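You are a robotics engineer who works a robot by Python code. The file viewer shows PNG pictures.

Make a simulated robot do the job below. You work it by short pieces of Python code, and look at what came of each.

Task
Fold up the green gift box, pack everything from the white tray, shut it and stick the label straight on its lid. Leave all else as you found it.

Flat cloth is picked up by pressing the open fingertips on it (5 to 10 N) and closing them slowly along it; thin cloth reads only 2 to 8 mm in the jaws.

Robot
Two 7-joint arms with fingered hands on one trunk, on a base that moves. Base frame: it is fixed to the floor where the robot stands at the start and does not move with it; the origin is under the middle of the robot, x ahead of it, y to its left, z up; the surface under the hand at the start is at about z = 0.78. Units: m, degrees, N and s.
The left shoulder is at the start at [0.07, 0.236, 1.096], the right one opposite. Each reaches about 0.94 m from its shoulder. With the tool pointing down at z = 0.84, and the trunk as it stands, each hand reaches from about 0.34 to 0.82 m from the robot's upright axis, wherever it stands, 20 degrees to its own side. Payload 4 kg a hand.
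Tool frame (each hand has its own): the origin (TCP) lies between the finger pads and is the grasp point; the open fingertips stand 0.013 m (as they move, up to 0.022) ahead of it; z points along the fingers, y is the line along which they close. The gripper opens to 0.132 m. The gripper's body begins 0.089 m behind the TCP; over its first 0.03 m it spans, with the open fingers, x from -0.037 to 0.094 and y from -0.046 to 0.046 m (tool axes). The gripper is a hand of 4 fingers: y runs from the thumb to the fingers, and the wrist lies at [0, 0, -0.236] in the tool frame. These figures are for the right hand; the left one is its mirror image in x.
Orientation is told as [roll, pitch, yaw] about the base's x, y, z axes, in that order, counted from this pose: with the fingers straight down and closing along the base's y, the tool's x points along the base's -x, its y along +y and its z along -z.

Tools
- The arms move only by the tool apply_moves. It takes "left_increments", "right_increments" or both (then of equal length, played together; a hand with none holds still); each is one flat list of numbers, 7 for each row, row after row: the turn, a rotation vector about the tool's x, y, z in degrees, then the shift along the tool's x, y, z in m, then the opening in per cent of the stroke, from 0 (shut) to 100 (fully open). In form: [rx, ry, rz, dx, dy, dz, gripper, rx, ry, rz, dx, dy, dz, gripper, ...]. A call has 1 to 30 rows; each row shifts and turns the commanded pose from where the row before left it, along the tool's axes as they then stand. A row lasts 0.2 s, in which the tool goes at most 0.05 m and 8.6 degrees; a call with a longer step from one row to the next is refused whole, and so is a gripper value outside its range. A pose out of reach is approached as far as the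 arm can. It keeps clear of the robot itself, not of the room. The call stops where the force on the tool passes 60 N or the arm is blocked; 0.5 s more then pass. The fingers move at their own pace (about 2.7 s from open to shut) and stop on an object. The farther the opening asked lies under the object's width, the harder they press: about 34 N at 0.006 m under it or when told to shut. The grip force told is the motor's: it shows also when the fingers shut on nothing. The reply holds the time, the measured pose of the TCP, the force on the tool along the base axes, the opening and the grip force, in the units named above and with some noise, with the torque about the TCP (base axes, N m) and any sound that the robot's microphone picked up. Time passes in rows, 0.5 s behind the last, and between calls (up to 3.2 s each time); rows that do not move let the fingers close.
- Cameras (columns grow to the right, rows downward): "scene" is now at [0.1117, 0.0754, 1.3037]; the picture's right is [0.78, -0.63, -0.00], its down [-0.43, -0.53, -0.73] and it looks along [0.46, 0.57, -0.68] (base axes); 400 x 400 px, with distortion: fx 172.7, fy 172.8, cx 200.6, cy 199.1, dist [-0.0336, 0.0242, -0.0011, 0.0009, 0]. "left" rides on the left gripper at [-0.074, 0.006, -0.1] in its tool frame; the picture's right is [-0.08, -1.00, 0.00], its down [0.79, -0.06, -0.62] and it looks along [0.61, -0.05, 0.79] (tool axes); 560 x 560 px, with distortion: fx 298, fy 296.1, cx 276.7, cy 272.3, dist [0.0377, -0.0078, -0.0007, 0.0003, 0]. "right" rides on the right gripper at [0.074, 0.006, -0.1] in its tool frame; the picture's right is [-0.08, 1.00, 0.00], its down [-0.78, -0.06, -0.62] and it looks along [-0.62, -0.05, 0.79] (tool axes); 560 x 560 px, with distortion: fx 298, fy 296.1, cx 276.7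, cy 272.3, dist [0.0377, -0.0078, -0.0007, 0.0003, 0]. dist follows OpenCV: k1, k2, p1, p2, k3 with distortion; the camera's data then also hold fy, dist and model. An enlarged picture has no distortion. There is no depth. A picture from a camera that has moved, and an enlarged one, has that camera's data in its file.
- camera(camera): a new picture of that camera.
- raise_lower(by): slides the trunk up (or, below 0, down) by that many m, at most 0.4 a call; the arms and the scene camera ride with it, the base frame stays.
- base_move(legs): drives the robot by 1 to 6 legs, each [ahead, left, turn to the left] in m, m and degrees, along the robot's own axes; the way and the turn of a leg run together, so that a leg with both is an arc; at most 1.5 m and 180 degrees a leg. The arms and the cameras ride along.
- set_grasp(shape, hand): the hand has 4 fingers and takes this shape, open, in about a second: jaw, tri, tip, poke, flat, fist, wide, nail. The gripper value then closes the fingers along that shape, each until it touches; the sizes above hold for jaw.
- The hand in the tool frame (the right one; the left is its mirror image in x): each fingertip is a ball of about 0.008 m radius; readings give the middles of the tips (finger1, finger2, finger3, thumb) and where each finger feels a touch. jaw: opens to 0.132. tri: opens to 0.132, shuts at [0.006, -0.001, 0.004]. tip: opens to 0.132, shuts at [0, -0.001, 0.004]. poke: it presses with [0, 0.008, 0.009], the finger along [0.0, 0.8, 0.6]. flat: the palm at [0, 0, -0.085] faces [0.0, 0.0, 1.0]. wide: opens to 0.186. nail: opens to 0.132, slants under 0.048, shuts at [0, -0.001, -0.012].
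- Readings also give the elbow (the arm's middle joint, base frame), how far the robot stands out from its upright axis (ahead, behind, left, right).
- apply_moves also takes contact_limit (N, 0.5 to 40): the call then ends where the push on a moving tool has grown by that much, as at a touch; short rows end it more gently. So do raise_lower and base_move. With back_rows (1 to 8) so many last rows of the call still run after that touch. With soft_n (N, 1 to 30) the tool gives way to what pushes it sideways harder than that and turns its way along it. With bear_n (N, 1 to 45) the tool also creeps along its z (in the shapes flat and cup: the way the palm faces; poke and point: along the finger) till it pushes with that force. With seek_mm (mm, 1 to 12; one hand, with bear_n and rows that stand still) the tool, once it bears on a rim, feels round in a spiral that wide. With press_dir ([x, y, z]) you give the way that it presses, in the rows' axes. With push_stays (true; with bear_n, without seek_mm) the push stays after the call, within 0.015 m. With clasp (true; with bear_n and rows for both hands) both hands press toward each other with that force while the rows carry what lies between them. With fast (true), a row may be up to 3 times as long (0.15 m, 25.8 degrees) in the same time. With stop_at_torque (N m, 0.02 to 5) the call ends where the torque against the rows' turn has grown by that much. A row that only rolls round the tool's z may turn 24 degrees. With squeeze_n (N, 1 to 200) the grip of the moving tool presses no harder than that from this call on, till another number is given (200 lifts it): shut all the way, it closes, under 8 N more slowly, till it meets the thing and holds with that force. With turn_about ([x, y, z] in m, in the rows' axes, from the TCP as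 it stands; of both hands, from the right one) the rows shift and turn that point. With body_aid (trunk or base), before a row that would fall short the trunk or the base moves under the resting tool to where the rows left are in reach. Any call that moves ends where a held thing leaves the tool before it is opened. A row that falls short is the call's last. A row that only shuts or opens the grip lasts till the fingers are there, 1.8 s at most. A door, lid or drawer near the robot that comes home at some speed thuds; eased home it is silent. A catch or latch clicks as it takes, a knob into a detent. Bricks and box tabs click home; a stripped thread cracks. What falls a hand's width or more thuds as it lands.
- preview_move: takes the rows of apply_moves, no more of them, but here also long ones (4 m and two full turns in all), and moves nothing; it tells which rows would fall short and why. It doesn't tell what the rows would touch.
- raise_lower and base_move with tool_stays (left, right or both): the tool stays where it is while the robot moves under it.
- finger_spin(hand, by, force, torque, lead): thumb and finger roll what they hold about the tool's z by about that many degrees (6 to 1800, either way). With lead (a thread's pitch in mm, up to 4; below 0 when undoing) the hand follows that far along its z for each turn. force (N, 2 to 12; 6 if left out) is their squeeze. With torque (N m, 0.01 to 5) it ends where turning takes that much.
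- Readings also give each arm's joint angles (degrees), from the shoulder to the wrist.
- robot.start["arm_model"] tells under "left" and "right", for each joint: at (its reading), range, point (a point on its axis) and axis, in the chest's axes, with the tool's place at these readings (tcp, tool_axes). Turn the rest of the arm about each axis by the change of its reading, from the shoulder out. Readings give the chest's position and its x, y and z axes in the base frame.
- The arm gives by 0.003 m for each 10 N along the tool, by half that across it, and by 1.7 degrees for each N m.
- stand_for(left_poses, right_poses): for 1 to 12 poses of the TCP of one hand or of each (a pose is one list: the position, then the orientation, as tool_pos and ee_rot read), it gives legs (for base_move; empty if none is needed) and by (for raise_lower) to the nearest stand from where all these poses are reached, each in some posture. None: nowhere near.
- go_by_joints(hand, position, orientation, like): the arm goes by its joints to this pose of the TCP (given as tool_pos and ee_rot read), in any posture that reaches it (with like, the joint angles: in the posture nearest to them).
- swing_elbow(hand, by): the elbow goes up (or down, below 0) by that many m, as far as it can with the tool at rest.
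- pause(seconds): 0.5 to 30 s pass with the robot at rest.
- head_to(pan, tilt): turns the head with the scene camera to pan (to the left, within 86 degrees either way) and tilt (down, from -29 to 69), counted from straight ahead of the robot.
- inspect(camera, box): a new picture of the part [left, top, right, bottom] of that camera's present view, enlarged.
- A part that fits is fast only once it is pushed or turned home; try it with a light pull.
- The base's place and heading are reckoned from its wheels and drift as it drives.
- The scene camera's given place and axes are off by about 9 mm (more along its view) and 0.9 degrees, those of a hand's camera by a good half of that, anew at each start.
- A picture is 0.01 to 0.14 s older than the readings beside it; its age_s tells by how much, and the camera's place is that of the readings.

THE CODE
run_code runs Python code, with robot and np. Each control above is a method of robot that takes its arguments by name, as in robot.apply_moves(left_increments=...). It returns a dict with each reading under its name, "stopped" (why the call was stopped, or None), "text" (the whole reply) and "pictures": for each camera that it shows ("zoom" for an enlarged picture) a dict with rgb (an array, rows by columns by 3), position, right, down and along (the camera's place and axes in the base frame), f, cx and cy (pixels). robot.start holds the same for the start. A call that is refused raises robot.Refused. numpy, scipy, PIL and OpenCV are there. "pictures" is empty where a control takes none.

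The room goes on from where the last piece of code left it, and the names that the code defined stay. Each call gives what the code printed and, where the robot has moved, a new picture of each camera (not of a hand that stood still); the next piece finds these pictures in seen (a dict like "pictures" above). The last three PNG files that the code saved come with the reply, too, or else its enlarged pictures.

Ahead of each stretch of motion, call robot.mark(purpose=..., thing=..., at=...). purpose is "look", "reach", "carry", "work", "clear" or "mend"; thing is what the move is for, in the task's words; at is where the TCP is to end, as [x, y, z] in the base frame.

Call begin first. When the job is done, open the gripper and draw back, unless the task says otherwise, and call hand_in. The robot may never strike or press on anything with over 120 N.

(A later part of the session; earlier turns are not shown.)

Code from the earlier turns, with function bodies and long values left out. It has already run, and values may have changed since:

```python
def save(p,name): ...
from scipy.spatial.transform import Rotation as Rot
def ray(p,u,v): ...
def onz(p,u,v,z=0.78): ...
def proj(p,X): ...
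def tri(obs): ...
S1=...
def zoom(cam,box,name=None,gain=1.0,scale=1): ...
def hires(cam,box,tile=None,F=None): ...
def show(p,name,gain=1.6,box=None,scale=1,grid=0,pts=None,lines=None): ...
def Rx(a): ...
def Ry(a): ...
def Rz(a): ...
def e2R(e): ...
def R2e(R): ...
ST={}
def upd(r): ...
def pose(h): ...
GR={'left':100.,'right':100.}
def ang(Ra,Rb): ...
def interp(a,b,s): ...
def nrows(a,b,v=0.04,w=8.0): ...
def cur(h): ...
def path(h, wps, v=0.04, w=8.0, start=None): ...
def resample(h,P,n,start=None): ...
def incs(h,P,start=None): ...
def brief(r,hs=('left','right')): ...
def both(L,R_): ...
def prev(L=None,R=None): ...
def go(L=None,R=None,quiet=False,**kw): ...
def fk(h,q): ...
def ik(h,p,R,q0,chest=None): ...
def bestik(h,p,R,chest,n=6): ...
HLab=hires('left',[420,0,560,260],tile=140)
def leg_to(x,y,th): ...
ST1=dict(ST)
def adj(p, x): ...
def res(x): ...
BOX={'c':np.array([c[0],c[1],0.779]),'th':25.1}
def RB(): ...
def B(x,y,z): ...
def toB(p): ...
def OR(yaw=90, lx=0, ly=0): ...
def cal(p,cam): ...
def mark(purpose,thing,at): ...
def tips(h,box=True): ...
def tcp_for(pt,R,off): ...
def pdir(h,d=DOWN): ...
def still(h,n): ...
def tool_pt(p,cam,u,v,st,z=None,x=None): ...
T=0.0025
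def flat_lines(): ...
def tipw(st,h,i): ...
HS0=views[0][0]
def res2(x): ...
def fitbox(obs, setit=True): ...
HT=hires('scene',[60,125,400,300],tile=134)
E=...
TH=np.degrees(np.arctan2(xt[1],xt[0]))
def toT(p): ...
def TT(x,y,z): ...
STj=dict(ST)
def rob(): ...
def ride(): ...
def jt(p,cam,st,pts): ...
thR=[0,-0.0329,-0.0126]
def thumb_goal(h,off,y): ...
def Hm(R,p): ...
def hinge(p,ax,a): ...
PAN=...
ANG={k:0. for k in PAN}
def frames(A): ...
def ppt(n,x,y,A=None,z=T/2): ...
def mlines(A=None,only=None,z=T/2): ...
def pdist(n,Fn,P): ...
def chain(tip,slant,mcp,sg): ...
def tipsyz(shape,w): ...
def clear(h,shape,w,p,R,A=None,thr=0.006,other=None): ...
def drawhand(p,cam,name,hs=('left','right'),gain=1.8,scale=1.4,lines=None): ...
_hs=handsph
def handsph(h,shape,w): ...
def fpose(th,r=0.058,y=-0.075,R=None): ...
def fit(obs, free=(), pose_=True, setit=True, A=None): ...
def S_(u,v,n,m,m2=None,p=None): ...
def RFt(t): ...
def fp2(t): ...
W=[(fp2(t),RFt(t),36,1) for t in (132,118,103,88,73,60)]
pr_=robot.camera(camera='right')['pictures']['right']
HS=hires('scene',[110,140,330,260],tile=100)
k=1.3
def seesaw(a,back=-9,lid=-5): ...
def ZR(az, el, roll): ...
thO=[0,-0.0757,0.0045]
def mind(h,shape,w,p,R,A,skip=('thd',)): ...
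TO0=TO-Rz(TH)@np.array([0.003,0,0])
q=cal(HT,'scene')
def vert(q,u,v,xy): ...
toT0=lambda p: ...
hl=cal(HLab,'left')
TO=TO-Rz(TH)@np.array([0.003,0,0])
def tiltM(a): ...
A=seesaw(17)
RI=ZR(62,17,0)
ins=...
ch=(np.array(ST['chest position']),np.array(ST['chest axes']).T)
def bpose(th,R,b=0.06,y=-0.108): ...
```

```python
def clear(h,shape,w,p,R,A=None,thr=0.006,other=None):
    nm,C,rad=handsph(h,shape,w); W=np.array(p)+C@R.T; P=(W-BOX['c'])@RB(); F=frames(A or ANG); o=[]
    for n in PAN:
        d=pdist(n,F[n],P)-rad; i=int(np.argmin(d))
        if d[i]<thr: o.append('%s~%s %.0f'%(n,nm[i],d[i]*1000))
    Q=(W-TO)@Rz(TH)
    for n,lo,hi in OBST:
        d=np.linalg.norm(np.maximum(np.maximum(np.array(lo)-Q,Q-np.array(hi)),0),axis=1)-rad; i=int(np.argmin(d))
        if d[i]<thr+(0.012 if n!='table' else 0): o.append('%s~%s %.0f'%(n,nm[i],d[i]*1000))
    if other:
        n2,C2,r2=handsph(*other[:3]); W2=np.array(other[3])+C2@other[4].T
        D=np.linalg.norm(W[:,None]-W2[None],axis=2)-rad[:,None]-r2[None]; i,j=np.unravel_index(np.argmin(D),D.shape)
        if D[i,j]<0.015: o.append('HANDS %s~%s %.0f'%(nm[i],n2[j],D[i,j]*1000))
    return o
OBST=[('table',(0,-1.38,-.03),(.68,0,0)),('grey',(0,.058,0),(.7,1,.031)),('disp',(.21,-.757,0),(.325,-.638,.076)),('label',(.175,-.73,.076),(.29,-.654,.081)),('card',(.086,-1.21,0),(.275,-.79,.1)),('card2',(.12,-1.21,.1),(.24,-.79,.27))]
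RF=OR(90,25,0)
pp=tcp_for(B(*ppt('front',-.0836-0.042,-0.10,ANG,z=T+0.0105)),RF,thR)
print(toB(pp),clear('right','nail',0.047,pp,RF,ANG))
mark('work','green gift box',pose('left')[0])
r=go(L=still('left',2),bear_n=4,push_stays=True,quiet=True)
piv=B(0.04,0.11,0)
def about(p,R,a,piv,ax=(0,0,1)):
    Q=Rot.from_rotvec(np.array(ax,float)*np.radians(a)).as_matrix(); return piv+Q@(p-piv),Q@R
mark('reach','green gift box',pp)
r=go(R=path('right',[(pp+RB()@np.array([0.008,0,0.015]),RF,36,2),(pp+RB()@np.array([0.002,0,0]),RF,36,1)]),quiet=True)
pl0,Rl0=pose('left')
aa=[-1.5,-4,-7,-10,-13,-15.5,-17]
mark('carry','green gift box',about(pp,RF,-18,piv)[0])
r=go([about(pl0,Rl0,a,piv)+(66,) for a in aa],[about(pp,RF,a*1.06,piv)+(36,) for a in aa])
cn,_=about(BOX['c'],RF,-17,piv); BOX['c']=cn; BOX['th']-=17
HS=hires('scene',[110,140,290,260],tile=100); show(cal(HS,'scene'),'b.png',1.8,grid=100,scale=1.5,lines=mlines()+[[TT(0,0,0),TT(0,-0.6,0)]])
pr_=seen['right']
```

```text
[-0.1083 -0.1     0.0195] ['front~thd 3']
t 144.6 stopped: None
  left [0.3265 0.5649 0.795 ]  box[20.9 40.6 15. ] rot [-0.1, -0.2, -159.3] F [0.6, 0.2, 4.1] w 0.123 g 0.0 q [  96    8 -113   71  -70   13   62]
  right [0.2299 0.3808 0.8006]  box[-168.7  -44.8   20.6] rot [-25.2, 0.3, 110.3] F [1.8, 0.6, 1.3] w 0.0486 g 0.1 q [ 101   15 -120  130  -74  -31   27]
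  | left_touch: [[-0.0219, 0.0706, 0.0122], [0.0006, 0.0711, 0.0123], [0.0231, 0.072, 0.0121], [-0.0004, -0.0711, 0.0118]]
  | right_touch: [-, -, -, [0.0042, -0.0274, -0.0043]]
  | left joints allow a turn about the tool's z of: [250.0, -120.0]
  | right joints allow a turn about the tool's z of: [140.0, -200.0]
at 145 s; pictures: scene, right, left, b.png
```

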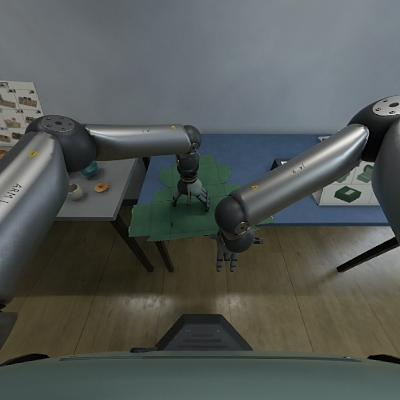

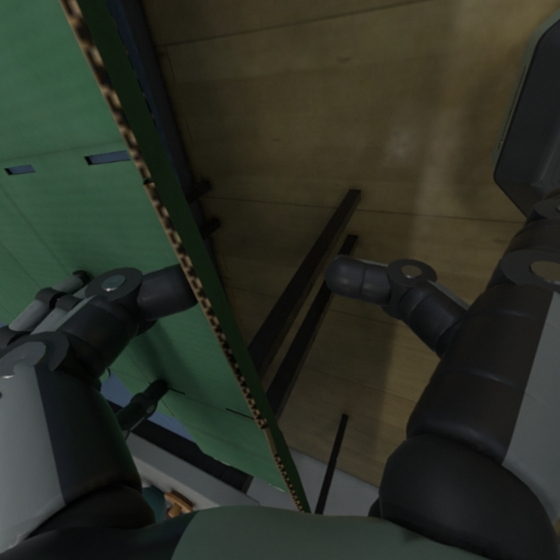

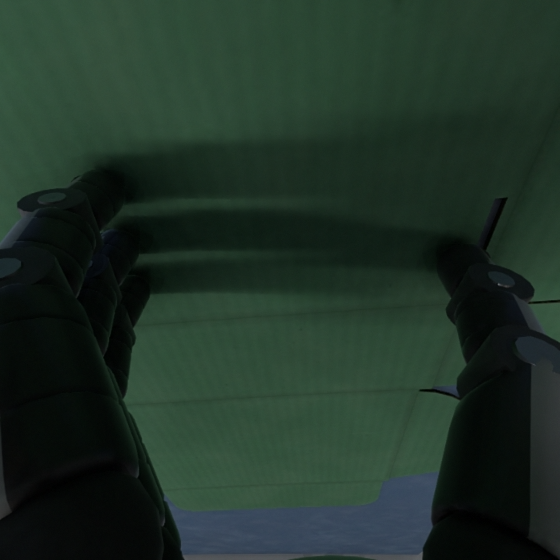

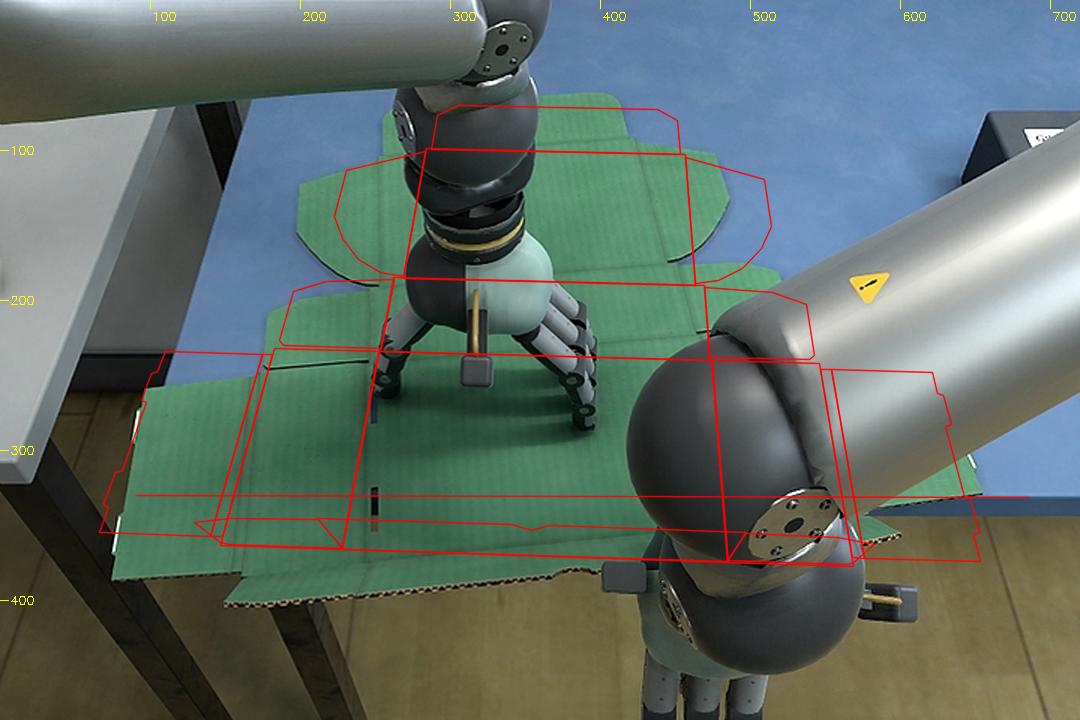

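```python
p,R,g=cur('left')
mark('clear','green gift box',p+[0,0,0.02])
r=go(L=path('left',[(p+[0,0,0.02],R,66,2)]))
HS=hires('scene',[110,140,290,260],tile=100); show(HS,'b.png',1.8,grid=100,scale=1.5)
pr_=robot.camera(camera='right')['pictures']['right']; show(pr_,'a.png',2,scale=1.4,grid=100)
```

```text
t 146.1 stopped: None
  left [0.3254 0.5639 0.8134]  box[40.7 37.5 33.4] rot [-0.3, -0.4, -159.4] F [0.0, 0.1, -0.4] w 0.1227 g 0.2 q [  97    8 -112   72  -72   14   62]
  | right_touch: [-, -, -, [0.0011, -0.0263, -0.006]]
  | left joints allow a turn about the tool's z of: [250.0, -110.0]
at 146 s; pictures: scene, left, b.png, a.png
```

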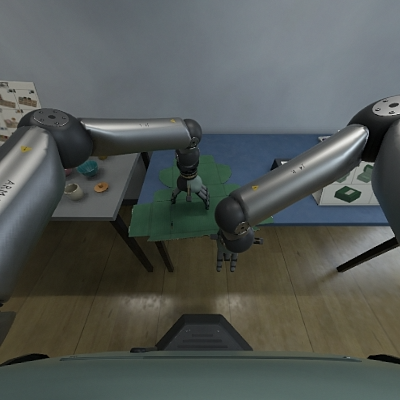

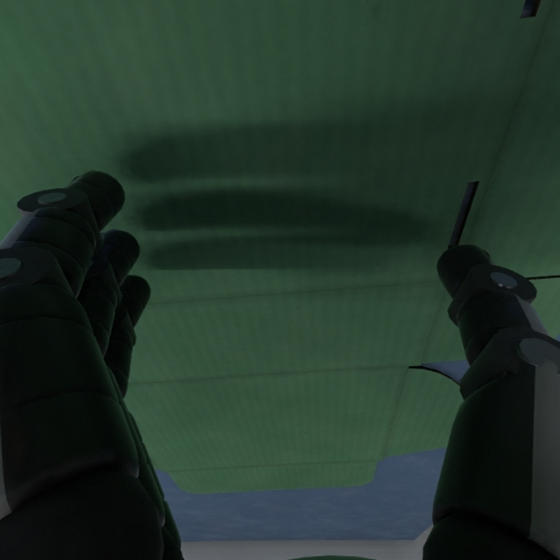

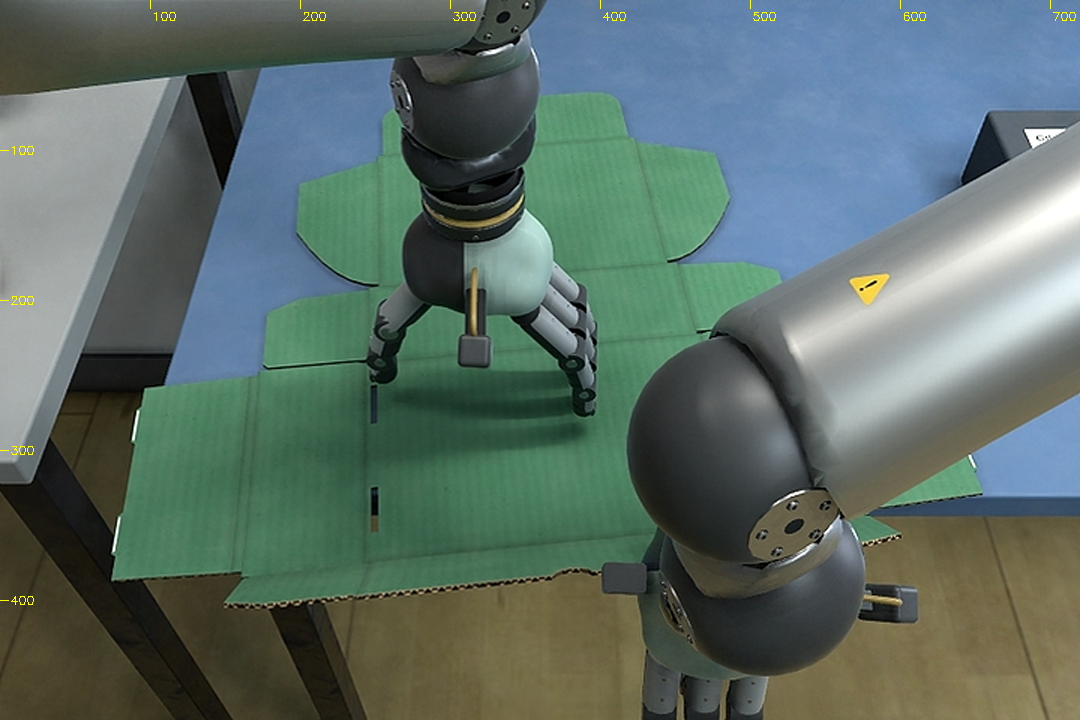

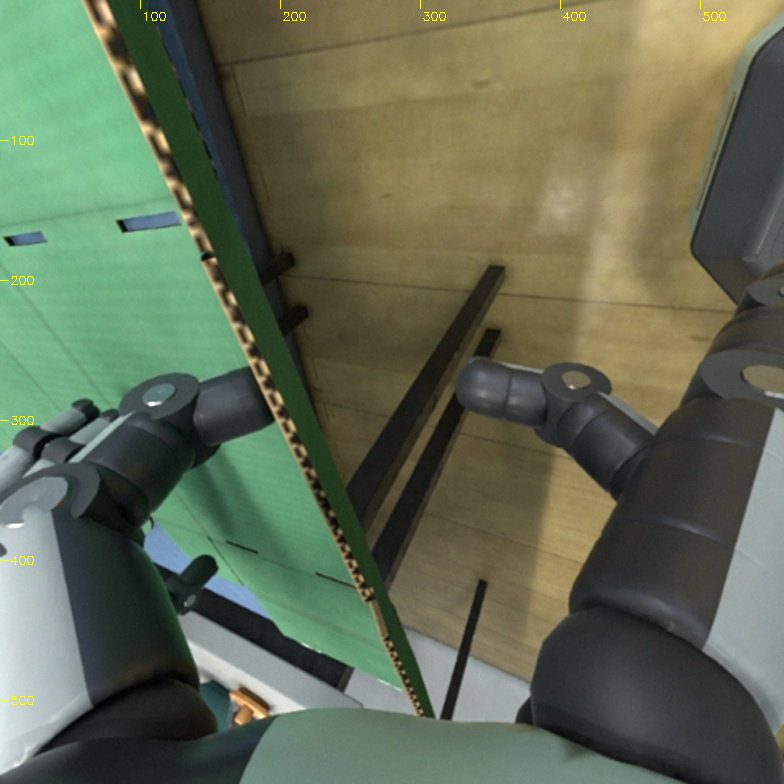

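```python
k=1.5; ANG['front']=50
fit([S_(367,361,'floor',(.0836,.124)),S_(111,578,'inL',(-.0775,.285)),S_(145,388,'inL',(.0775,.285)),S_(983,493,'inR',(-.0775,-.285)),S_(697,331,'floor',(.0836,-.124)),S_(667,261,'lid',(.16,-.116)),S_(366,594,'front',(-.16,.1235,T/2)),(pr_,'right',(208/1.4,257/1.4),'front',(-.16,-.1235,T/2)),(pr_,'right',(119/1.4,227/1.4),'floor',(-.0267,-.1193))],free=['front'])
r=upd(robot.pause(seconds=1.0)); brief(r,['right']); print(RB().T@np.array(ST['right_mean force'])); print(tips('right')*1000)
```

```text
moved [ 8.2 -4.8] turned 8.6 table [  46. -277.] 6.6 {'front': 47.4} res [0.5, 0.9, 0.8, 1.0, 0.7, 0.6, 6.1, 1.1, 0.5]
t 147.1 stopped: None
  right [0.2299 0.3824 0.7993]  box[-134.4  -73.3   19.3] rot [-25.1, 0.3, 110.3] F [0.3, 0.0, 0.5] w 0.0489 g 0.0 q [ 101   15 -120  130  -74  -31   27]
  | left_mean force: [-0.11, 0.22, 0.12]
  | right_mean force: [0.26, 0.02, 0.44]
  | right_touch: [-, -, -, [0.001, -0.0263, -0.0073]]
[ 0.2357 -0.1116  0.44  ]
[[-233.0188  -80.9353  -12.5228]
 [-166.9217  -67.7396   15.6687]
 [-227.318   -34.75    -13.5666]
 [-108.7032  -77.4694   42.6566]]
at 147 s; pictures: scene
```

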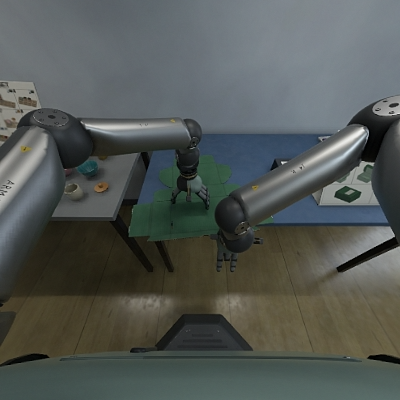

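```python
ANG['front']=50
A=seesaw(17); print([np.round(ppt(*x,A)*1000) for x in (('back',.145,-.11),('ebR',.12,-.2),('wingR',.26,-.183),('tuck',.386,0),('inR',.077,-.285))])
RI=ZR(60,16,0)
ins=[(B(0.14,-0.235,0.085),ZR(60,40,0)),(B(0.137,-0.222,0.036),ZR(60,28,0)),(B(0.136,-0.165,0.034),ZR(60,19,0)),(B(0.134,-0.108,0.035),RI)]
ch=(np.array(ST['chest position']),np.array(ST['chest axes']).T)
for t,R in ins:
    p=tcp_for(t,R,thO); qq,e=bestik('right',p,R,ch,3); el=ch[0]+ch[1]@fk('right',qq)[2][3]
    print(clear('right','nail',0.132,p,R,A,thr=0.008),qq,e,'elbow T',np.round(toT(el)*1000),'wrist T',np.round(toT(p-0.236*R[:,2])*1000))
print(ang(pose('right')[1],ins[0][1]))
def bpose(th,R,b=0.058,y=-0.108): return tcp_for(B(*ppt('back',.0836+b,y,{'back':th},z=-0.010)),R,thO)
RS=OR(225,0,0); thLw=[0,-0.072,0.0035]
ps=tcp_for(B(-0.068,0.100,T+0.0085),RS,thLw); print(toB(ps),bestik('left',ps,RS,ch,2))
for th in (40,55,70,90,100,110,138):
    for R in (RI,ZR(70,12,0),ZR(75,20,0)):
        p=bpose(th,R); print(th,np.round(toB(p+R@thO)*1000),clear('right','nail',0.132,p,R,dict(ANG,back=th),thr=0.004))
    print('   left',clear('left','wide',0.122,ps,RS,dict(ANG,back=th,lid=3)),bestik('right',bpose(th,RI),RI,ch,1))
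```

```text
[array([ 138., -109.,   51.]), array([ 113., -199.,   51.]), array([ 252., -183.,   61.]), array([379.,  -0.,  61.]), array([  72., -284.,   39.])]
[] [  84   23 -110   22  -37   59  142] 0.0 elbow T [-115. -632.  348.] wrist T [ 209. -694.  240.]
['disp~blk -20', 'label~palm -6'] [  73   23 -105   16  -14   66  152] 0.0 elbow T [-128. -631.  288.] wrist T [ 193. -707.  149.]
['ebR~thm -4', 'disp~wrist -16', 'label~wrist -24'] [ 68  23 -86  22 -27  59 136] 0.0 elbow T [-134. -630.  271.] wrist T [ 180. -664.  112.]
['back~thm -1', 'ebR~thp -13', 'table~blk 8', 'disp~wrist -0', 'label~wrist -7'] [ 64  22 -69  28 -40  48 122] 0.0 elbow T [-139. -626.  257.] wrist T [ 170. -611.  101.]
151.16354013347186
[-0.0171  0.0491  0.0145] (array([  99,   14, -116,   89,  -66,    9,  127]), np.float64(0.0))
40 [ 135. -108.   30.] ['back~thd -7', 'ebR~thm -11', 'table~blk 3', 'disp~wrist -3', 'label~wrist -9']
40 [ 135. -108.   30.] ['back~thd -5', 'ebR~thp -10', 'table~blk -7', 'disp~wrist -32', 'label~wrist -16']
40 [ 135. -108.   30.] ['back~thd -5', 'ebR~thm -11', 'disp~wrist -5', 'label~wrist 4']
   left ['floor~thd -1', 'table~f1d 1'] (array([ 64,  21, -72,  27, -37,  50, 124]), np.float64(0.0))
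55 [ 126. -108.   42.] ['back~thd -7', 'ebR~thm -11', 'disp~wrist 9', 'label~wrist -3']
55 [ 126. -108.   42.] ['back~thd -4', 'ebR~thp -8', 'disp~wrist -27', 'label~wrist -16']
55 [ 126. -108.   42.] ['back~thd -4', 'ebR~thm -7', 'wingR~cam 3', 'disp~wrist 4', 'label~wrist 11']
   left ['floor~thd -1', 'table~f1d 1'] (array([ 61,  24, -61,  33, -46,  42, 116]), np.float64(0.0))
70 [ 114. -108.   52.] ['back~thd -7', 'ebR~thp -12', 'label~wrist 5']
70 [ 114. -108.   52.] ['back~thd -4', 'ebR~thm -6', 'disp~wrist -17', 'label~wrist -13']
70 [ 114. -108.   52.] ['back~thd -3', 'ebR~thm -5', 'disp~wrist 11']
   left ['floor~thd -1', 'table~f1d 1'] (array([ 57,  27, -53,  41, -50,  35, 115]), np.float64(0.0))
90 [  95. -108.   59.] ['back~thd -6', 'ebR~thp -10']
90 [  95. -108.   59.] ['back~thd -3', 'ebR~thm -5', 'disp~wrist -2', 'label~wrist -11']
90 [  95. -108.   59.] ['back~thd -2', 'ebR~thm -3']
   left ['floor~thd -1', 'table~f1d 1'] (array([ 52,  30, -44,  50, -54,  28, 114]), np.float64(0.0))
100 [  85. -108.   60.] ['back~thd -5', 'ebR~thm -8']
100 [  85. -108.   60.] ['back~thd -2', 'ebR~thm -4', 'disp~wrist 6', 'label~wrist -9']
100 [  85. -108.   60.] ['back~thd -1', 'ebR~thm -1']
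   left ['floor~thd -1', 'lid~wrist -2', 'tuck~wrist -10', 'table~f1d 1'] (array([ 50,  33, -45,  56, -51,  28, 118]), np.float64(0.0))
110 [  74. -108.   60.] ['back~thd -4', 'ebR~thm -6']
110 [  74. -108.   60.] ['back~thd -2', 'ebR~thm -3', 'disp~wrist 14', 'label~wrist -6']
110 [  74. -108.   60.] ['back~thd 0', 'ebR~thm 0']
   left ['floor~thd -1', 'lid~wrist -27', 'tuck~wrist -55', 'table~f1d 1'] (array([ 47,  34, -43,  60, -51,  27, 118]), np.float64(0.0))
138 [  48. -108.   48.] ['back~thd -1', 'ebR~thm -1']
138 [  48. -108.   48.] ['back~thd 0', 'ebR~thm 0', 'label~wrist 5']
138 [  48. -108.   48.] ['back~thd 1', 'ebR~thd 3', 'label~wrist 14']
   left ['floor~thd -1', 'back~f3m -8', 'lid~palm -16', 'table~f1d 1'] (array([ 40,  34, -34,  65, -54,  22, 116]), np.float64(0.0))
at 147 s; pictures: none, as the robot has not moved
```

```python
from scipy.optimize import minimize
_HC={}
def hs_c(h,shape,w):
    key=(h,shape,round(w,4))
    if key not in _HC: _HC[key]=handsph(h,shape,w)
    return _HC[key]
from matplotlib.path import Path as MPath
```

```text
Traceback (most recent call last):
  File "code66", line 8, in <module>
    from matplotlib.path import Path as MPath
ModuleNotFoundError: No module named 'matplotlib'
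at 147 s; pictures: none, as the robot has not moved
```

```python
from scipy.optimize import minimize
_HC={}
def hs_c(h,shape,w):
    key=(h,shape,round(w,4))
    if key not in _HC: _HC[key]=handsph(h,shape,w)
    return _HC[key]
def pdist(n,Fn,P):
    Q=(P-Fn[:3,3])@Fn[:3,:3]; V=np.array(PAN[n][3]); a=V[None]; b=np.roll(V,-1,0)[None]; q=Q[:,None,:2]
    e=b-a; t=np.clip(((q-a)*e).sum(2)/(e*e).sum(2),0,1); d2=np.linalg.norm(q-a-t[...,None]*e,axis=2).min(1)
    cr=((a[...,1]>q[...,1])!=(b[...,1]>q[...,1]))&(q[...,0]<e[...,0]*(q[...,1]-a[...,1])/np.where(np.abs(e[...,1])<1e-12,1e-12,e[...,1])+a[...,0])
    d2[cr.sum(1)%2==1]=0
    return np.hypot(d2,np.maximum(np.abs(Q[:,2]-T/2)-T/2,0))
def ccost(h,shape,w,p,R,F,soft={},ignore=(),m=0.008,other=None):
    nm,C,rad=hs_c(h,shape,w); W=np.array(p)+C@R.T; P=(W-BOX['c'])@RB(); c=0
    keep=np.array([n not in ignore for n in nm])
    for n in PAN:
        d=(pdist(n,F[n],P)-rad)[keep]; wt,mm=soft.get(n,(1,m)); c+=wt*(np.maximum(mm-d,0).max()*1000)**2
    Q=(W-TO)@Rz(TH)
    for n,lo,hi in OBST:
        d=np.linalg.norm(np.maximum(np.maximum(np.array(lo)-Q,Q-np.array(hi)),0),axis=1)-rad
        c+=2*(np.maximum((0.008 if n=='table' else 0.018)-d,0).max()*1000)**2
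    if other:
        n2,C2,r2=hs_c(*other[:3]); W2=np.array(other[3])+C2@other[4].T
        D=np.linalg.norm(W[:,None]-W2[None],axis=2)-rad[:,None]-r2[None]; c+=(max(0.015-D.min(),0)*1000)**2
    return c
thW=[0,-0.100,-0.0149]
def optR(tip,A,x0,off=thW,h='right',shape='wide',w=0.186,reg=0.02,**kw):
    F=frames(A)
    f=lambda x:ccost(h,shape,w,tcp_for(tip,ZR(*x),off),ZR(*x),F,**kw)+reg*np.sum((x-np.array(x0))**2)
    s=minimize(f,np.array(x0,float),method='Nelder-Mead',options=dict(xatol=0.3,fatol=0.05,initial_simplex=np.array(x0)+np.r_[np.zeros((1,3)),np.eye(3)*6]))
    return s.x
A=seesaw(19)
soft={'ebR':(0.1,0.0),'back':(0.3,0.0)}
x0=[42,20,0]
for t in (B(0.14,-0.235,0.085),B(0.137,-0.222,0.04),B(0.136,-0.165,0.038),B(0.134,-0.108,0.038)):
    x=optR(t,A,x0,soft=soft); R=ZR(*x); p=tcp_for(t,R,thW); print(np.round(toB(t)*1000),np.round(x),clear('right','wide',0.186,p,R,A,thr=0.008),bestik('right',p,R,ch,2))
for th in (50,70,90,110,138):
    t=B(*ppt('back',.0836+0.058,-0.108,{'back':th},z=-0.011)); Ax=dict(ANG,back=th)
    x=optR(t,Ax,x0,soft=soft,ignore=('thd',)); R=ZR(*x); p=tcp_for(t,R,thW); print(th,np.round(toB(t)*1000),np.round(x),clear('right','wide',0.186,p,R,Ax,thr=0.008),bestik('right',p,R,ch,2))
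```

```text
[ 140. -235.   85.] [42. 31. -9.] ['label~blk 18'] (array([ 67,  34, -55,  39, -53,  19, 117]), np.float64(0.0))
[ 137. -222.   40.] [ 45.  42. -20.] ['disp~blk 18'] (array([ 77,  26, -78,  29, -50,  26, 113]), np.float64(0.0))
[ 136. -165.   38.] [35. 25. -0.] ['ebR~thm -4', 'label~wrist 18'] (array([ 40,  26, -18,  58, -49,  -4, 115]), np.float64(0.0))
[ 134. -108.   38.] [40. 27. -5.] ['back~thm 1', 'ebR~thp -11'] (array([ 44,  24, -25,  58, -49,  -5, 113]), np.float64(0.0))
50 [ 130. -108.   38.] [39. 20. -0.] ['back~thd -3', 'ebR~thm -11'] (array([ 38,  22, -18,  58, -48,  -2, 111]), np.float64(0.0))
70 [ 115. -108.   52.] [56. 21.  0.] ['back~thd 2', 'ebR~thp -3', 'wingR~thm 8', 'label~wrist 18'] (array([ 61,  24, -54,  35, -50,  30, 116]), np.float64(0.0))
90 [  96. -108.   59.] [50. 22. -1.] ['back~thd 2', 'ebR~thp -2', 'wingR~thm 8'] (array([ 47,  29, -34,  57, -52,  10, 118]), np.float64(0.0))
110 [  75. -108.   60.] [45. 22. -1.] ['back~thd 2', 'ebR~thp -0'] (array([ 35,  29, -21,  72, -52,  -2, 119]), np.float64(0.0))
138 [  49. -108.   49.] [42. 20.  0.] ['back~thd 2', 'ebR~thd 3'] (array([ 25,  28, -13,  80, -51,  -4, 119]), np.float64(0.0))
at 147 s; pictures: none, as the robot has not moved
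```

```python
def chk(h,P,shape,w,A=None,thr=0.008,O=None,oshape=None):
    for i,b in enumerate(P):
        ww=w if not callable(w) else w(i,b)
        ot=None if O is None else (oshape[0],oshape[1],oshape[2],O[min(i,len(O)-1)][0],O[min(i,len(O)-1)][1])
        o=clear(h,shape,ww,b[0],b[1],A,thr,ot)
        if o: print(h,i,o)
R1=ZR(38,32,-10); pre=tcp_for(B(0.14,-0.24,0.10),R1,thW); print(toB(pre))
p,R,g=cur('right')
mid=interp((p,R,0),(pre,R1,0),0.5)
PR=path('right',[(p+RB()@np.array([0.003,0,0.03]),R,36,1),(B(-0.12,-0.10,0.10),interp((p,R,0),(pre,R1,0),0.1)[1],50,2),(B(0.0,-0.24,0.15),mid[1],100,8),(pre,R1,100,9)])
RS=OR(225,0,0); ps=tcp_for(B(-0.068,0.098,T+0.0085),RS,thLw)
PL=path('left',[(ps+[0,0,0.02],RS,66,8),(ps+[0,0,0.005],RS,66,2)]); PL=PL+[PL[-1]]*(len(PR)-len(PL))
chk('right',PR,'nail',lambda i,b:0.132*b[2]/100,O=PL,oshape=('left','wide',0.122)); chk('left',PL,'wide',0.122,thr=0.003)
print(clear('right','wide',0.186,pre,R1,A,0.01))
prev(PL,PR)
```

```text
[ 0.2178 -0.3042  0.1068]
right 14 ['label~f3d 19']
right 15 ['disp~f3d 13', 'label~f3d 16']
right 16 ['disp~f3d 15', 'label~f3d 16']
right 17 ['disp~f3d 18', 'label~f3d 17']
[]
every row is in reach
left fingertips at the last pose, as now bent (base frame): [[0.332, 0.506, 0.795], [0.338, 0.528, 0.794], [0.344, 0.55, 0.794], [0.203, 0.565, 0.796]]
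right fingertips at the last pose, as now bent (base frame): [[0.744, 0.33, 0.926], [0.678, 0.337, 0.897], [0.743, 0.303, 0.888], [0.615, 0.357, 0.887]]
at 147 s; pictures: scene
```

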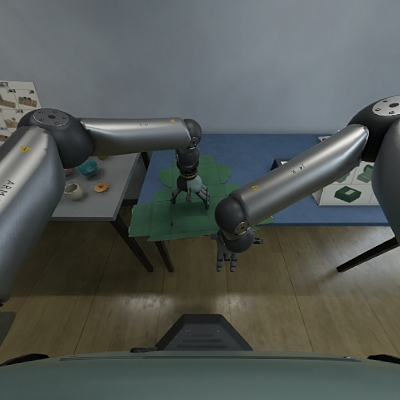

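```python
pre=pre+[0,0,0.012]
PR=path('right',[(p+RB()@np.array([0.003,0,0.03]),R,36,1),(B(-0.12,-0.10,0.10),interp((p,R,0),(pre,R1,0),0.1)[1],50,2),(B(0.0,-0.23,0.17),mid[1],100,8),(pre,R1,100,9)])
PL=path('left',[(ps+[0,0,0.02],RS,66,8),(ps+[0,0,0.005],RS,66,2)])
mark('reach','green gift box',pre)
r=go(PL,PR)
r=upd(robot.set_grasp(shape='wide',hand='right')); GR['right']=100
print(tips('left')*1000,tips('right')*1000)
HS=hires('scene',[110,130,340,260],tile=130); drawhand(HS,'scene','a.png',scale=1.6,hs=('right',),lines=mlines())
```

```text
t 152.3 stopped: None
  left [0.2704 0.546  0.7977]  box[-18.1  48.7  17.7] rot [0.1, -0.3, -105.5] F [0.8, -0.2, 0.7] w 0.1227 g 0.1 q [  97   14 -113   89  -69    8  126]
  right [0.6539 0.3565 0.8965]  box[ 220.9 -306.1  116.5] rot [15.5, 56.9, -94.1] F [0.4, 0.0, 0.0] w 0.132 g 0.2 q [  98   39 -140   60   15   27 -174]
  | left joints allow a turn about the tool's z of: [310.0, -50.0]
  | right joints allow a turn about the tool's z of: [360.0, 0.0]
[[ 14.3744 -16.3732  13.9406]
 [ 30.7715   0.3107  12.1175]
 [ 46.6756  15.8078  13.0016]
 [-67.0431  99.6363  13.3716]] [[ 288.7056 -372.696   155.2239]
 [ 279.9625 -384.2023  137.4111]
 [ 273.826  -396.8639  118.9199]
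 [ 142.8445 -241.4174  110.2141]]
at 153 s; pictures: scene, right, left, a.png
```

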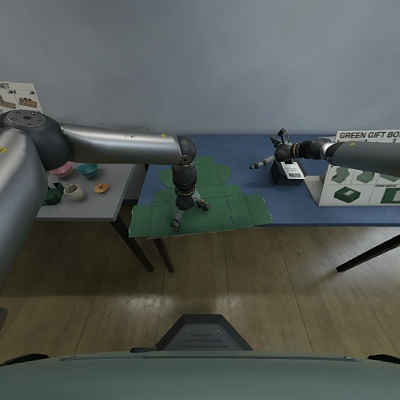

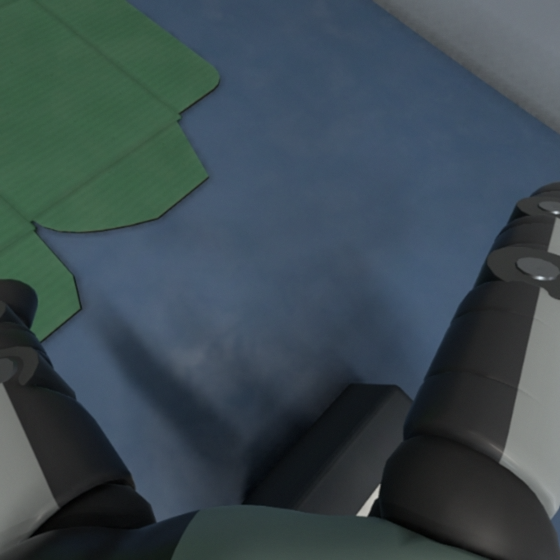

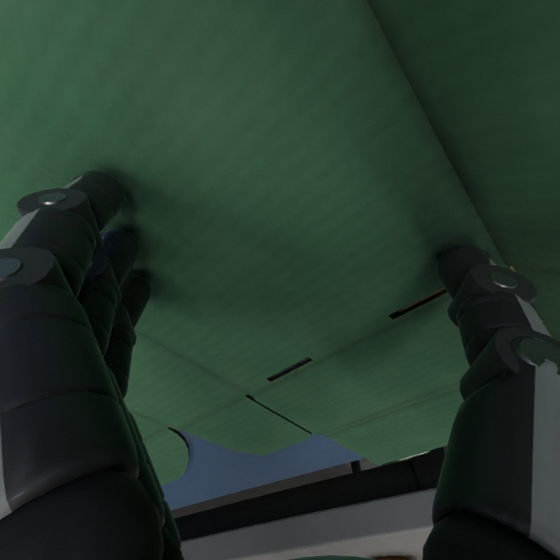

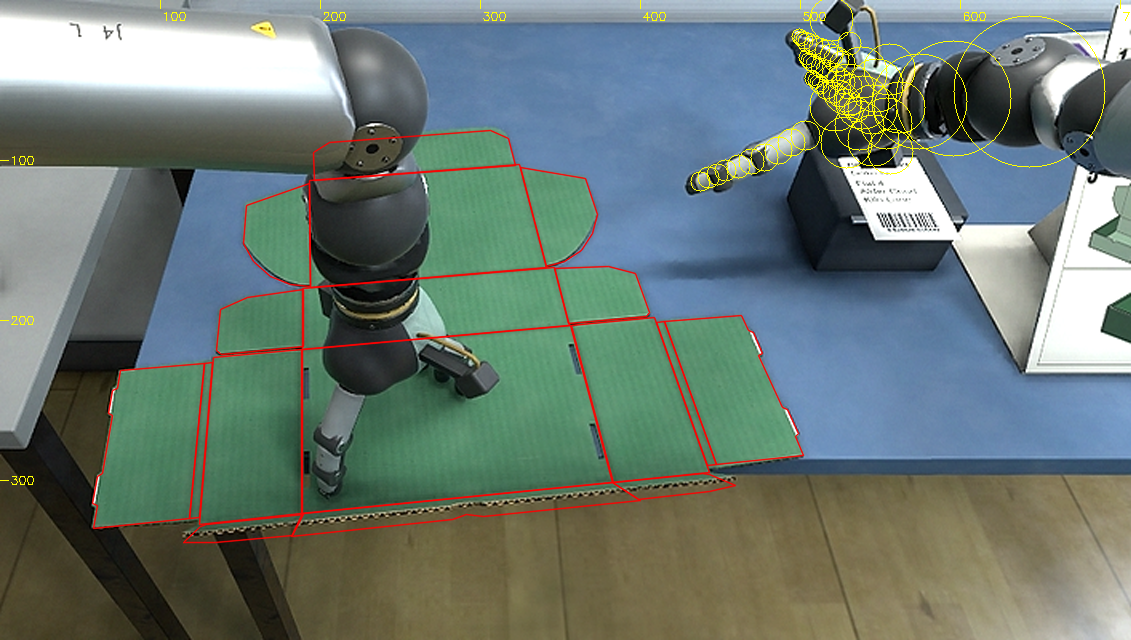

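```python
print(toT(ST['right_elbow']),toT(pose('right')[0]-0.236*pose('right')[1][:,2]),toT(ST['chest position']))
HC=hires('scene',[300,100,400,215],tile=115); show(HC,'a.png',1.4,scale=2,grid=50)
def Rb(az,el,roll): return ZR(az,el,roll)
W=[(tcp_for(B(0.137,-0.222,0.042),ZR(42,38,-17),thW),ZR(42,38,-17),100),(tcp_for(B(0.136,-0.165,0.038),ZR(37,26,-3),thW),ZR(37,26,-3),100),(tcp_for(B(0.134,-0.108,0.038),ZR(39,24,-2),thW),ZR(39,24,-2),100)]
for th,az in((70,50),(90,50),(110,45),(138,42)):
    R=ZR(az,22,0); W.append((tcp_for(B(*ppt('back',.0836+0.058,-0.108,{'back':th},z=-0.011)),R,thW),R,100))
prev(R=path('right',W))
q=np.array(ST['right_joint angles'],float); ch=(np.array(ST['chest position']),np.array(ST['chest axes']).T)
for w in W:
    q,e1,e2=ik('right',w[0],w[1],q); print(np.round(q),round(e1,1),round(e2,1),np.round(toT(ch[0]+ch[1]@fk('right',q)[2][3])*1000))
```

```text
[-0.1603 -0.7208  0.4116] [ 0.1583 -0.6965  0.2406] [-0.5096 -0.2858  0.396 ]
right hand would fall short: row 2 (row 2: joint 3, 7 at its end (1 is at the shoulder); short by 0.023 m and 4.0 degrees; another posture of the arm reaches the last pose; with body_aid the robot looks for a place from which the rows are in reach)
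right fingertips at the last pose, as now bent (base frame): [[0.597, 0.392, 0.85], [0.594, 0.381, 0.83], [0.593, 0.371, 0.809], [0.402, 0.442, 0.831]]
[  91.   28. -147.   46.   22.   33. -172.] 2.8 2.0 [-128. -673.  373.]
[  87.   34. -140.   61.   26.   14. -167.] 0.0 0.0 [-144. -702.  356.]
[  86.   31. -139.   64.   26.   10. -168.] 0.0 0.0 [-135. -683.  352.]
[  83.   29. -137.   55.   31.   24. -167.] 0.0 0.0 [-133. -675.  336.]
[  87.   32. -139.   63.   31.   21. -169.] 0.0 0.0 [-139. -693.  354.]
[  91.   37. -142.   76.   30.   11. -172.] 0.0 0.0 [-153. -717.  374.]
[  93.   39. -147.   83.   33.    5. -172.] 1.6 1.2 [-159. -727.  383.]
at 153 s; pictures: scene, a.png
```

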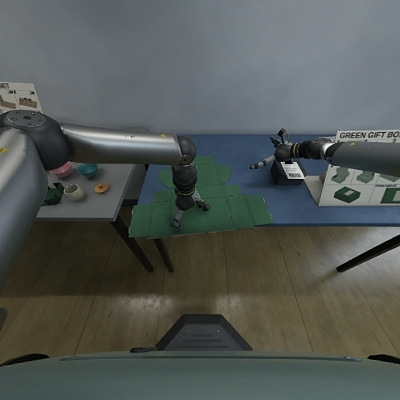

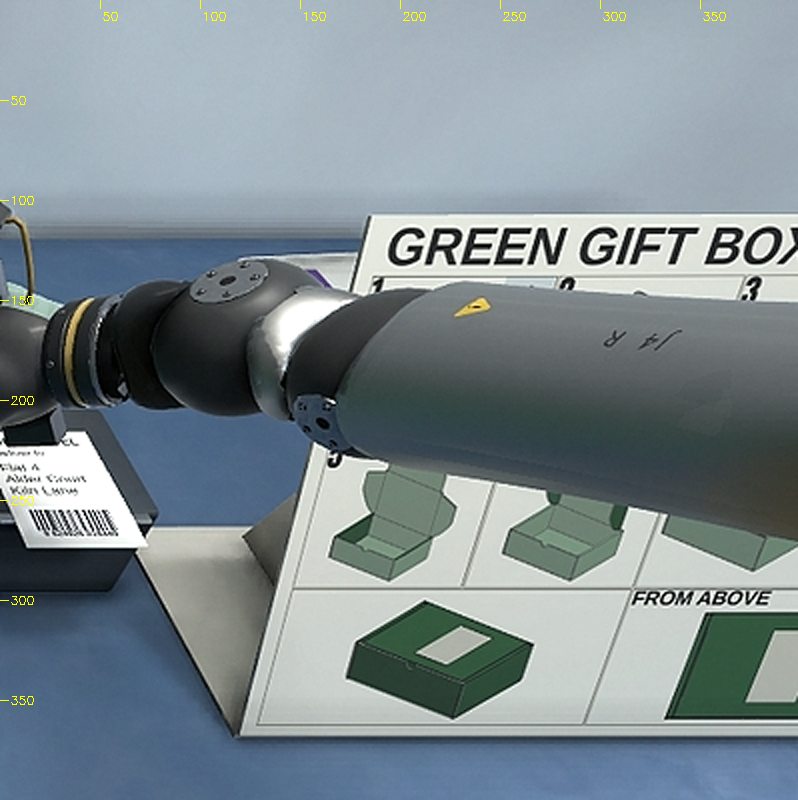

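```python
A=seesaw(24); print([np.round(ppt(*x,A)*1000) for x in (('back',.145,-.11),('ebR',.12,-.2),('wingR',.26,-.183),('tuck',.386,0),('inR',.077,-.285))])
q=np.array(ST['right_joint angles'],float)
for t,x0 in ((B(0.135,-0.228,0.075),(40,32,-4)),(B(0.133,-0.220,0.055),(40,30,-3)),(B(0.132,-0.165,0.052),(38,22,0)),(B(0.131,-0.108,0.052),(39,20,0))):
    for reg in (0.3,0.05):
        x=optR(t,A,x0,soft=soft,reg=reg); R=ZR(*x); p=tcp_for(t,R,thW); qq,e1,e2=ik('right',p,R,q)
        print(np.round(toB(t)*1000),np.round(x),clear('right','wide',0.186,p,R,A,thr=0.008),np.round(qq),round(e1,1))
def tiltpose(p,R,a): return about(p,R,a,TT(0,-0.25,0),Rz(TH)@np.array([0,-1.,0]))
for a in (0,12,24):
    pp,RR_=tiltpose(ps,RS,a); print(a,np.round(toB(pp)*1000),bestik('left',pp,RR_,ch,2),clear('left','wide',0.122,pp,RR_,seesaw(a),0.002))
```

```text
[array([ 130., -108.,   75.]), array([ 105., -198.,   73.]), array([ 243., -181.,   99.]), array([368.,   1., 112.]), array([  67., -284.,   57.])]
[ 135. -228.   75.] [43. 35. -9.] ['disp~f3m 18', 'label~blk 18'] [  94.   34. -143.   53.   18.   32. -172.] 0.0
[ 135. -228.   75.] [43. 35. -9.] ['disp~f3m 18', 'label~blk 18'] [  94.   34. -143.   53.   18.   31. -172.] 0.0
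[ 133. -220.   55.] [ 40.  41. -12.] ['disp~blk 17'] [  97.   30. -147.   55.   13.   29. -172.] 0.4
[ 133. -220.   55.] [ 40.  41. -12.] ['disp~blk 18'] [  97.   31. -147.   55.   12.   28. -172.] 0.6
[ 132. -165.   52.] [38. 22. -0.] ['ebR~thm 0', 'label~wrist 18'] [  85.   38. -134.   63.   25.   15. -170.] 0.0
[ 132. -165.   52.] [37. 22. -0.] ['ebR~thm 0', 'label~wrist 18'] [  85.   38. -134.   63.   26.   15. -170.] 0.0
[ 131. -108.   52.] [42. 20.  1.] ['back~thm 7', 'ebR~thp -11', 'inR~wrist 8'] [  83.   33. -132.   62.   27.   15. -170.] 0.0
[ 131. -108.   52.] [47. 19.  3.] ['ebR~thp -5', 'inR~wrist 8', 'label~wrist 18'] [  78.   30. -128.   53.   29.   25. -168.] 0.0
0 [-17.  47.  14.] (array([  98,   14, -115,   88,  -67,    9,  126]), np.float64(0.0)) ['floor~thd -1', 'table~f1d 1']
12 [-21.  47.  19.] (array([  97,   17, -112,  101,  -67,   -9,  134]), np.float64(0.0)) ['floor~thd -1']
24 [-25.  48.  23.] (array([  95,   18, -112,  110,  -69,  -26,  142]), np.float64(0.0)) ['floor~thd -1']
at 153 s; pictures: none, as the robot has not moved
```

```python
W=[(ps+[0,0,-0.0005],RS,66,1)]+[tiltpose(ps+[0,0,-0.001],RS,a)+(66,1) for a in (3,8,14,20,24)]
mark('work','green gift box',W[-1][0])
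r=go(L=path('left',W))
print(tips('left')*1000)
HS=hires('scene',[110,120,340,260],tile=130); drawhand(HS,'scene','a.png',scale=1.6,hs=(),lines=mlines(A))
pr_=robot.camera(camera='right')['pictures']['right']; drawhand(pr_,'right','b.png',hs=(),lines=mlines(A,only=['back','ebR','wingR','lid']),gain=2)
```

```text
t 154.8 stopped: None
  left [0.2674 0.5424 0.804 ]  box[-22.5  47.   24. ] rot [18.6, 14.5, -102.7] F [-1.9, -0.6, 3.5] w 0.1222 g 0.1 q [  98   16 -115  110  -67  -23  143]
  | left_touch: [[-0.023, 0.069, 0.0131], -, -, [-0.0045, -0.0769, 0.0104]]
  | left joints allow a turn about the tool's z of: [330.0, -30.0]
[[  8.8064 -17.7722  35.7505]
 [ 24.5702  -0.9095  39.9569]
 [ 38.8051  14.8545  46.4947]
 [-67.8369  97.2506  -1.109 ]]
at 155 s; pictures: scene, left, a.png, b.png
```

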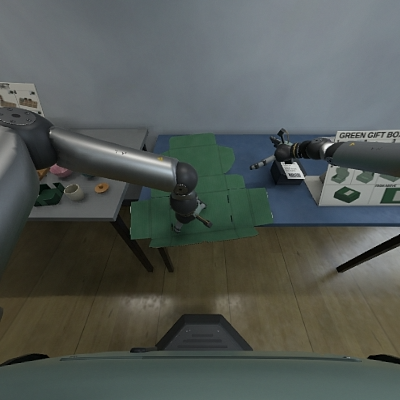

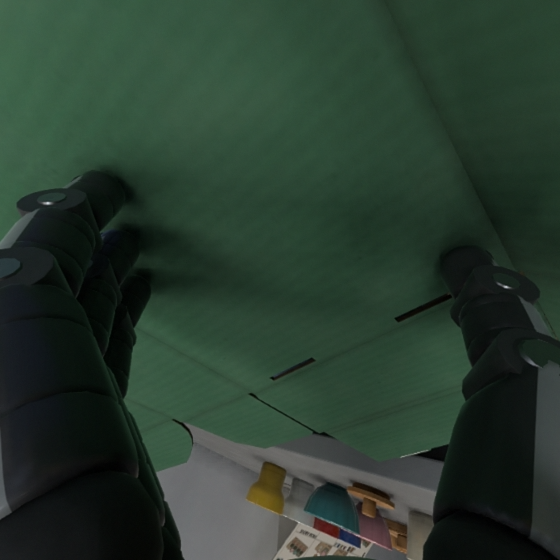

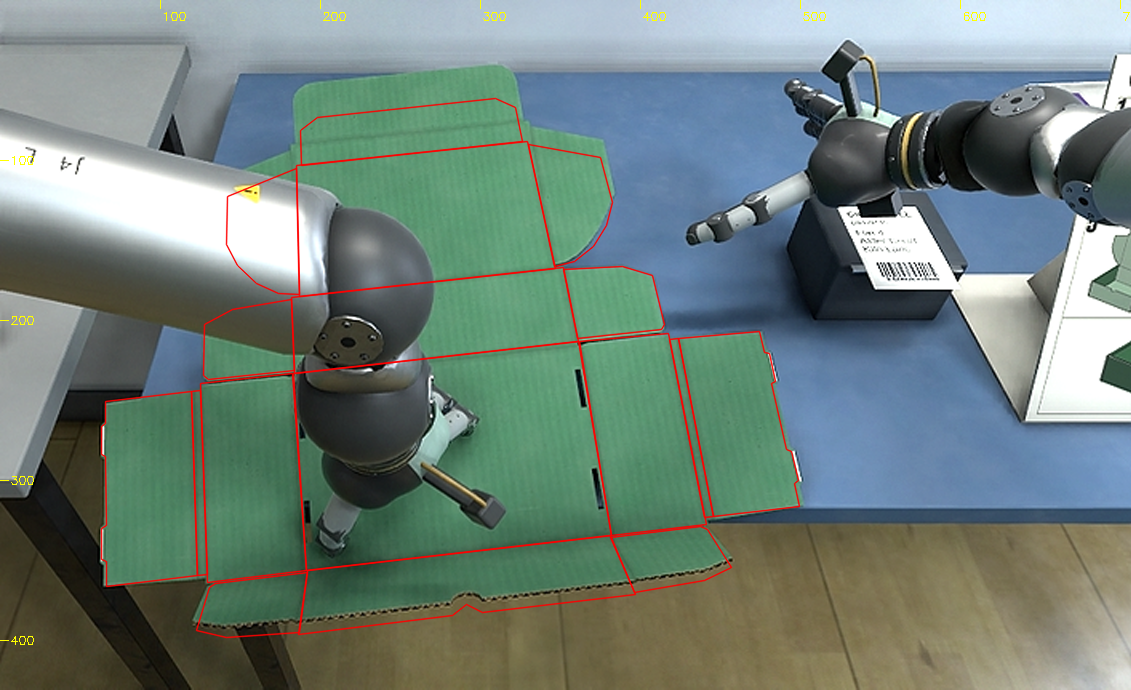

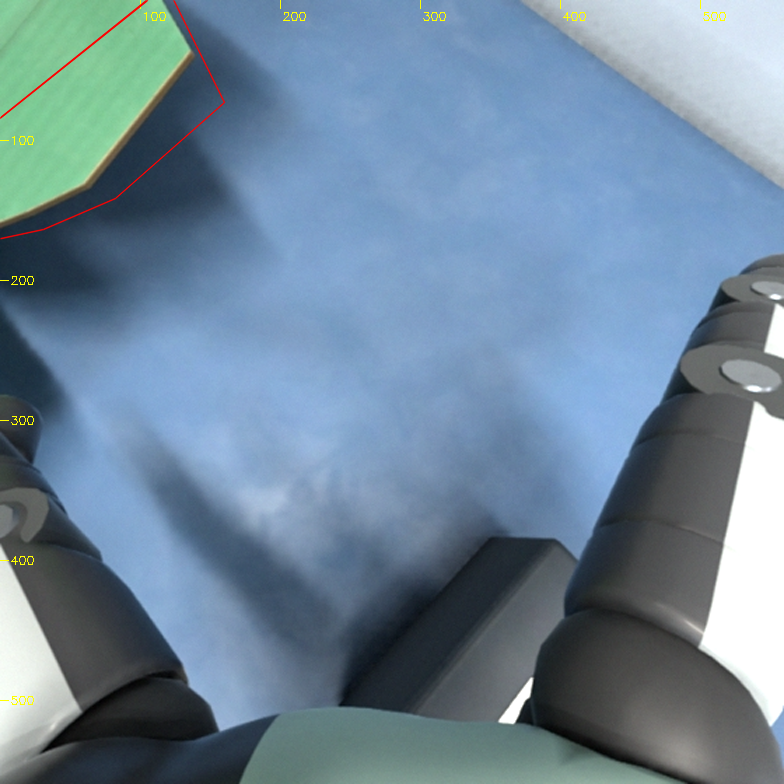

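```python
def tri_tool(obs,h):
    A_=np.zeros((3,3));b=np.zeros(3); rr=[]
    for p,cam,u,v,st in obs:
        o,d=ray(cal(p,cam),u,v); P=np.array(st[h+'_tool_pos']); R=e2R(st[h+'_ee_rot']); o=R.T@(o-P); d=R.T@d; M=np.eye(3)-np.outer(d,d); A_+=M; b+=M@o; rr.append((o,d))
    X=np.linalg.solve(A_,b); return X,[round(float(np.linalg.norm(np.cross(X-o,d)))*1000,1) for o,d in rr]
print(tri_tool([(HS0,'scene',1030,145,ST1),(HT,'scene',512/1.2,330/1.2,STj),(HS,'scene',880/1.6,203/1.6,ST)],'right'))
print(tri_tool([(HT,'scene',686/1.2,338/1.2,STj),(HS,'scene',843/1.6,60/1.6,ST)],'right'))
```

```text
(array([-0.0481, -0.0014, -0.1174]), [2.4, 0.7, 1.8])
(array([ 0.0832,  0.0061, -0.1173]), [0.3, 0.3])
at 155 s; pictures: none, as the robot has not moved
```

```python
def handsph(h,shape,w):
    nm,C,rad=_hs(h,shape,w); sx=1 if h=='right' else -1
    C[-1]=(-sx*0.047,0,-0.117); rad[-1]=0.019; C[-3]=(sx*.081,.006,-.114); rad[-3]=0.019; return nm,C,rad
_HC.clear()
A=seesaw(24,back=-7,lid=0); ANG['front']=57
def tw(t,x): R=ZR(*x); return (tcp_for(B(*t),R,thW),R,100)
W=[tw((0.14,-0.213,0.085),(41,33,-6))+(2,),tw((0.138,-0.207,0.058),(38,32,-4))+(2,),tw((0.133,-0.165,0.054),(38,23,0))+(3,),tw((0.131,-0.106,0.054),(43,20,1))+(3,)]
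PR=path('right',W); chk('right',PR,'wide',0.186,A); prev(R=PR)
```

```text
right 1 ['disp~blk 19']
right 2 ['disp~blk 8', 'label~blk 19']
right 3 ['disp~blk 4', 'label~palm 18']
right 4 ['disp~palm 11']
right 5 ['ebR~thm 5', 'disp~palm 15', 'label~wrist 19']
right 6 ['ebR~thm 0', 'label~wrist 19']
right 7 ['ebR~thp -6']
right 8 ['ebR~thp -8']
right 9 ['back~thm 7', 'ebR~thp -10']
every row is in reach
right fingertips at the last pose, as now bent (base frame): [[0.667, 0.438, 0.851], [0.666, 0.426, 0.831], [0.664, 0.417, 0.81], [0.472, 0.483, 0.836]]
at 155 s; pictures: scene
```

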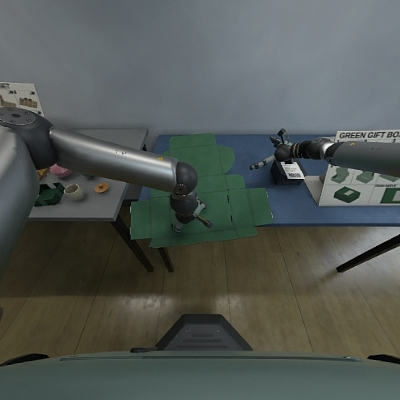

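```python
W=[tw((0.148,-0.205,0.085),(41,34,-6))+(2,),tw((0.146,-0.196,0.061),(38,34,-4))+(2,),tw((0.135,-0.160,0.055),(38,24,0))+(3,),tw((0.131,-0.106,0.054),(43,20,1))+(3,)]
PR=path('right',W); chk('right',PR,'wide',0.186,A); r=prev(R=PR)
if 'every row' in r['text']:
    mark('reach','green gift box',PR[-1][0])
    r=go(R=PR)
    print(tips('right')*1000)
    HS=hires('scene',[110,120,340,260],tile=130); drawhand(HS,'scene','a.png',scale=1.6,hs=())
```

```text
right 2 ['disp~blk 19']
right 3 ['disp~blk 17']
right 5 ['ebR~thm 1']
right 6 ['ebR~thm -3']
right 7 ['ebR~thp -7']
right 8 ['ebR~thp -9']
right 9 ['back~thm 7', 'ebR~thp -10']
every row is in reach
right fingertips at the last pose, as now bent (base frame): [[0.667, 0.438, 0.851], [0.666, 0.426, 0.831], [0.664, 0.417, 0.81], [0.472, 0.484, 0.836]]
t 157.3 stopped: None
  right [0.5736 0.4675 0.8278]  box[ 206.2 -169.9   47.8] rot [-3.6, 70.1, -110.7] F [3.0, -2.0, -0.1] w 0.1852 g 0.2 q [  82   34 -130   62   26   17 -171]
  | left_touch: [[-0.0262, 0.0733, 0.0115], [0.0002, 0.0687, 0.0119], [0.0232, 0.0698, 0.0122], [-0.0024, -0.075, 0.0116]]
  | right_touch: [-, -, -, [0.009, -0.0723, -0.0617]]
  | right joints allow a turn about the tool's z of: [360.0, -10.0]
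[[ 272.9965 -241.4774   70.0365]
 [ 266.8903 -251.6477   50.4758]
 [ 260.3551 -257.9146   28.6459]
 [ 125.6515 -105.1765   55.2619]]
at 157 s; pictures: scene, right, a.png
```

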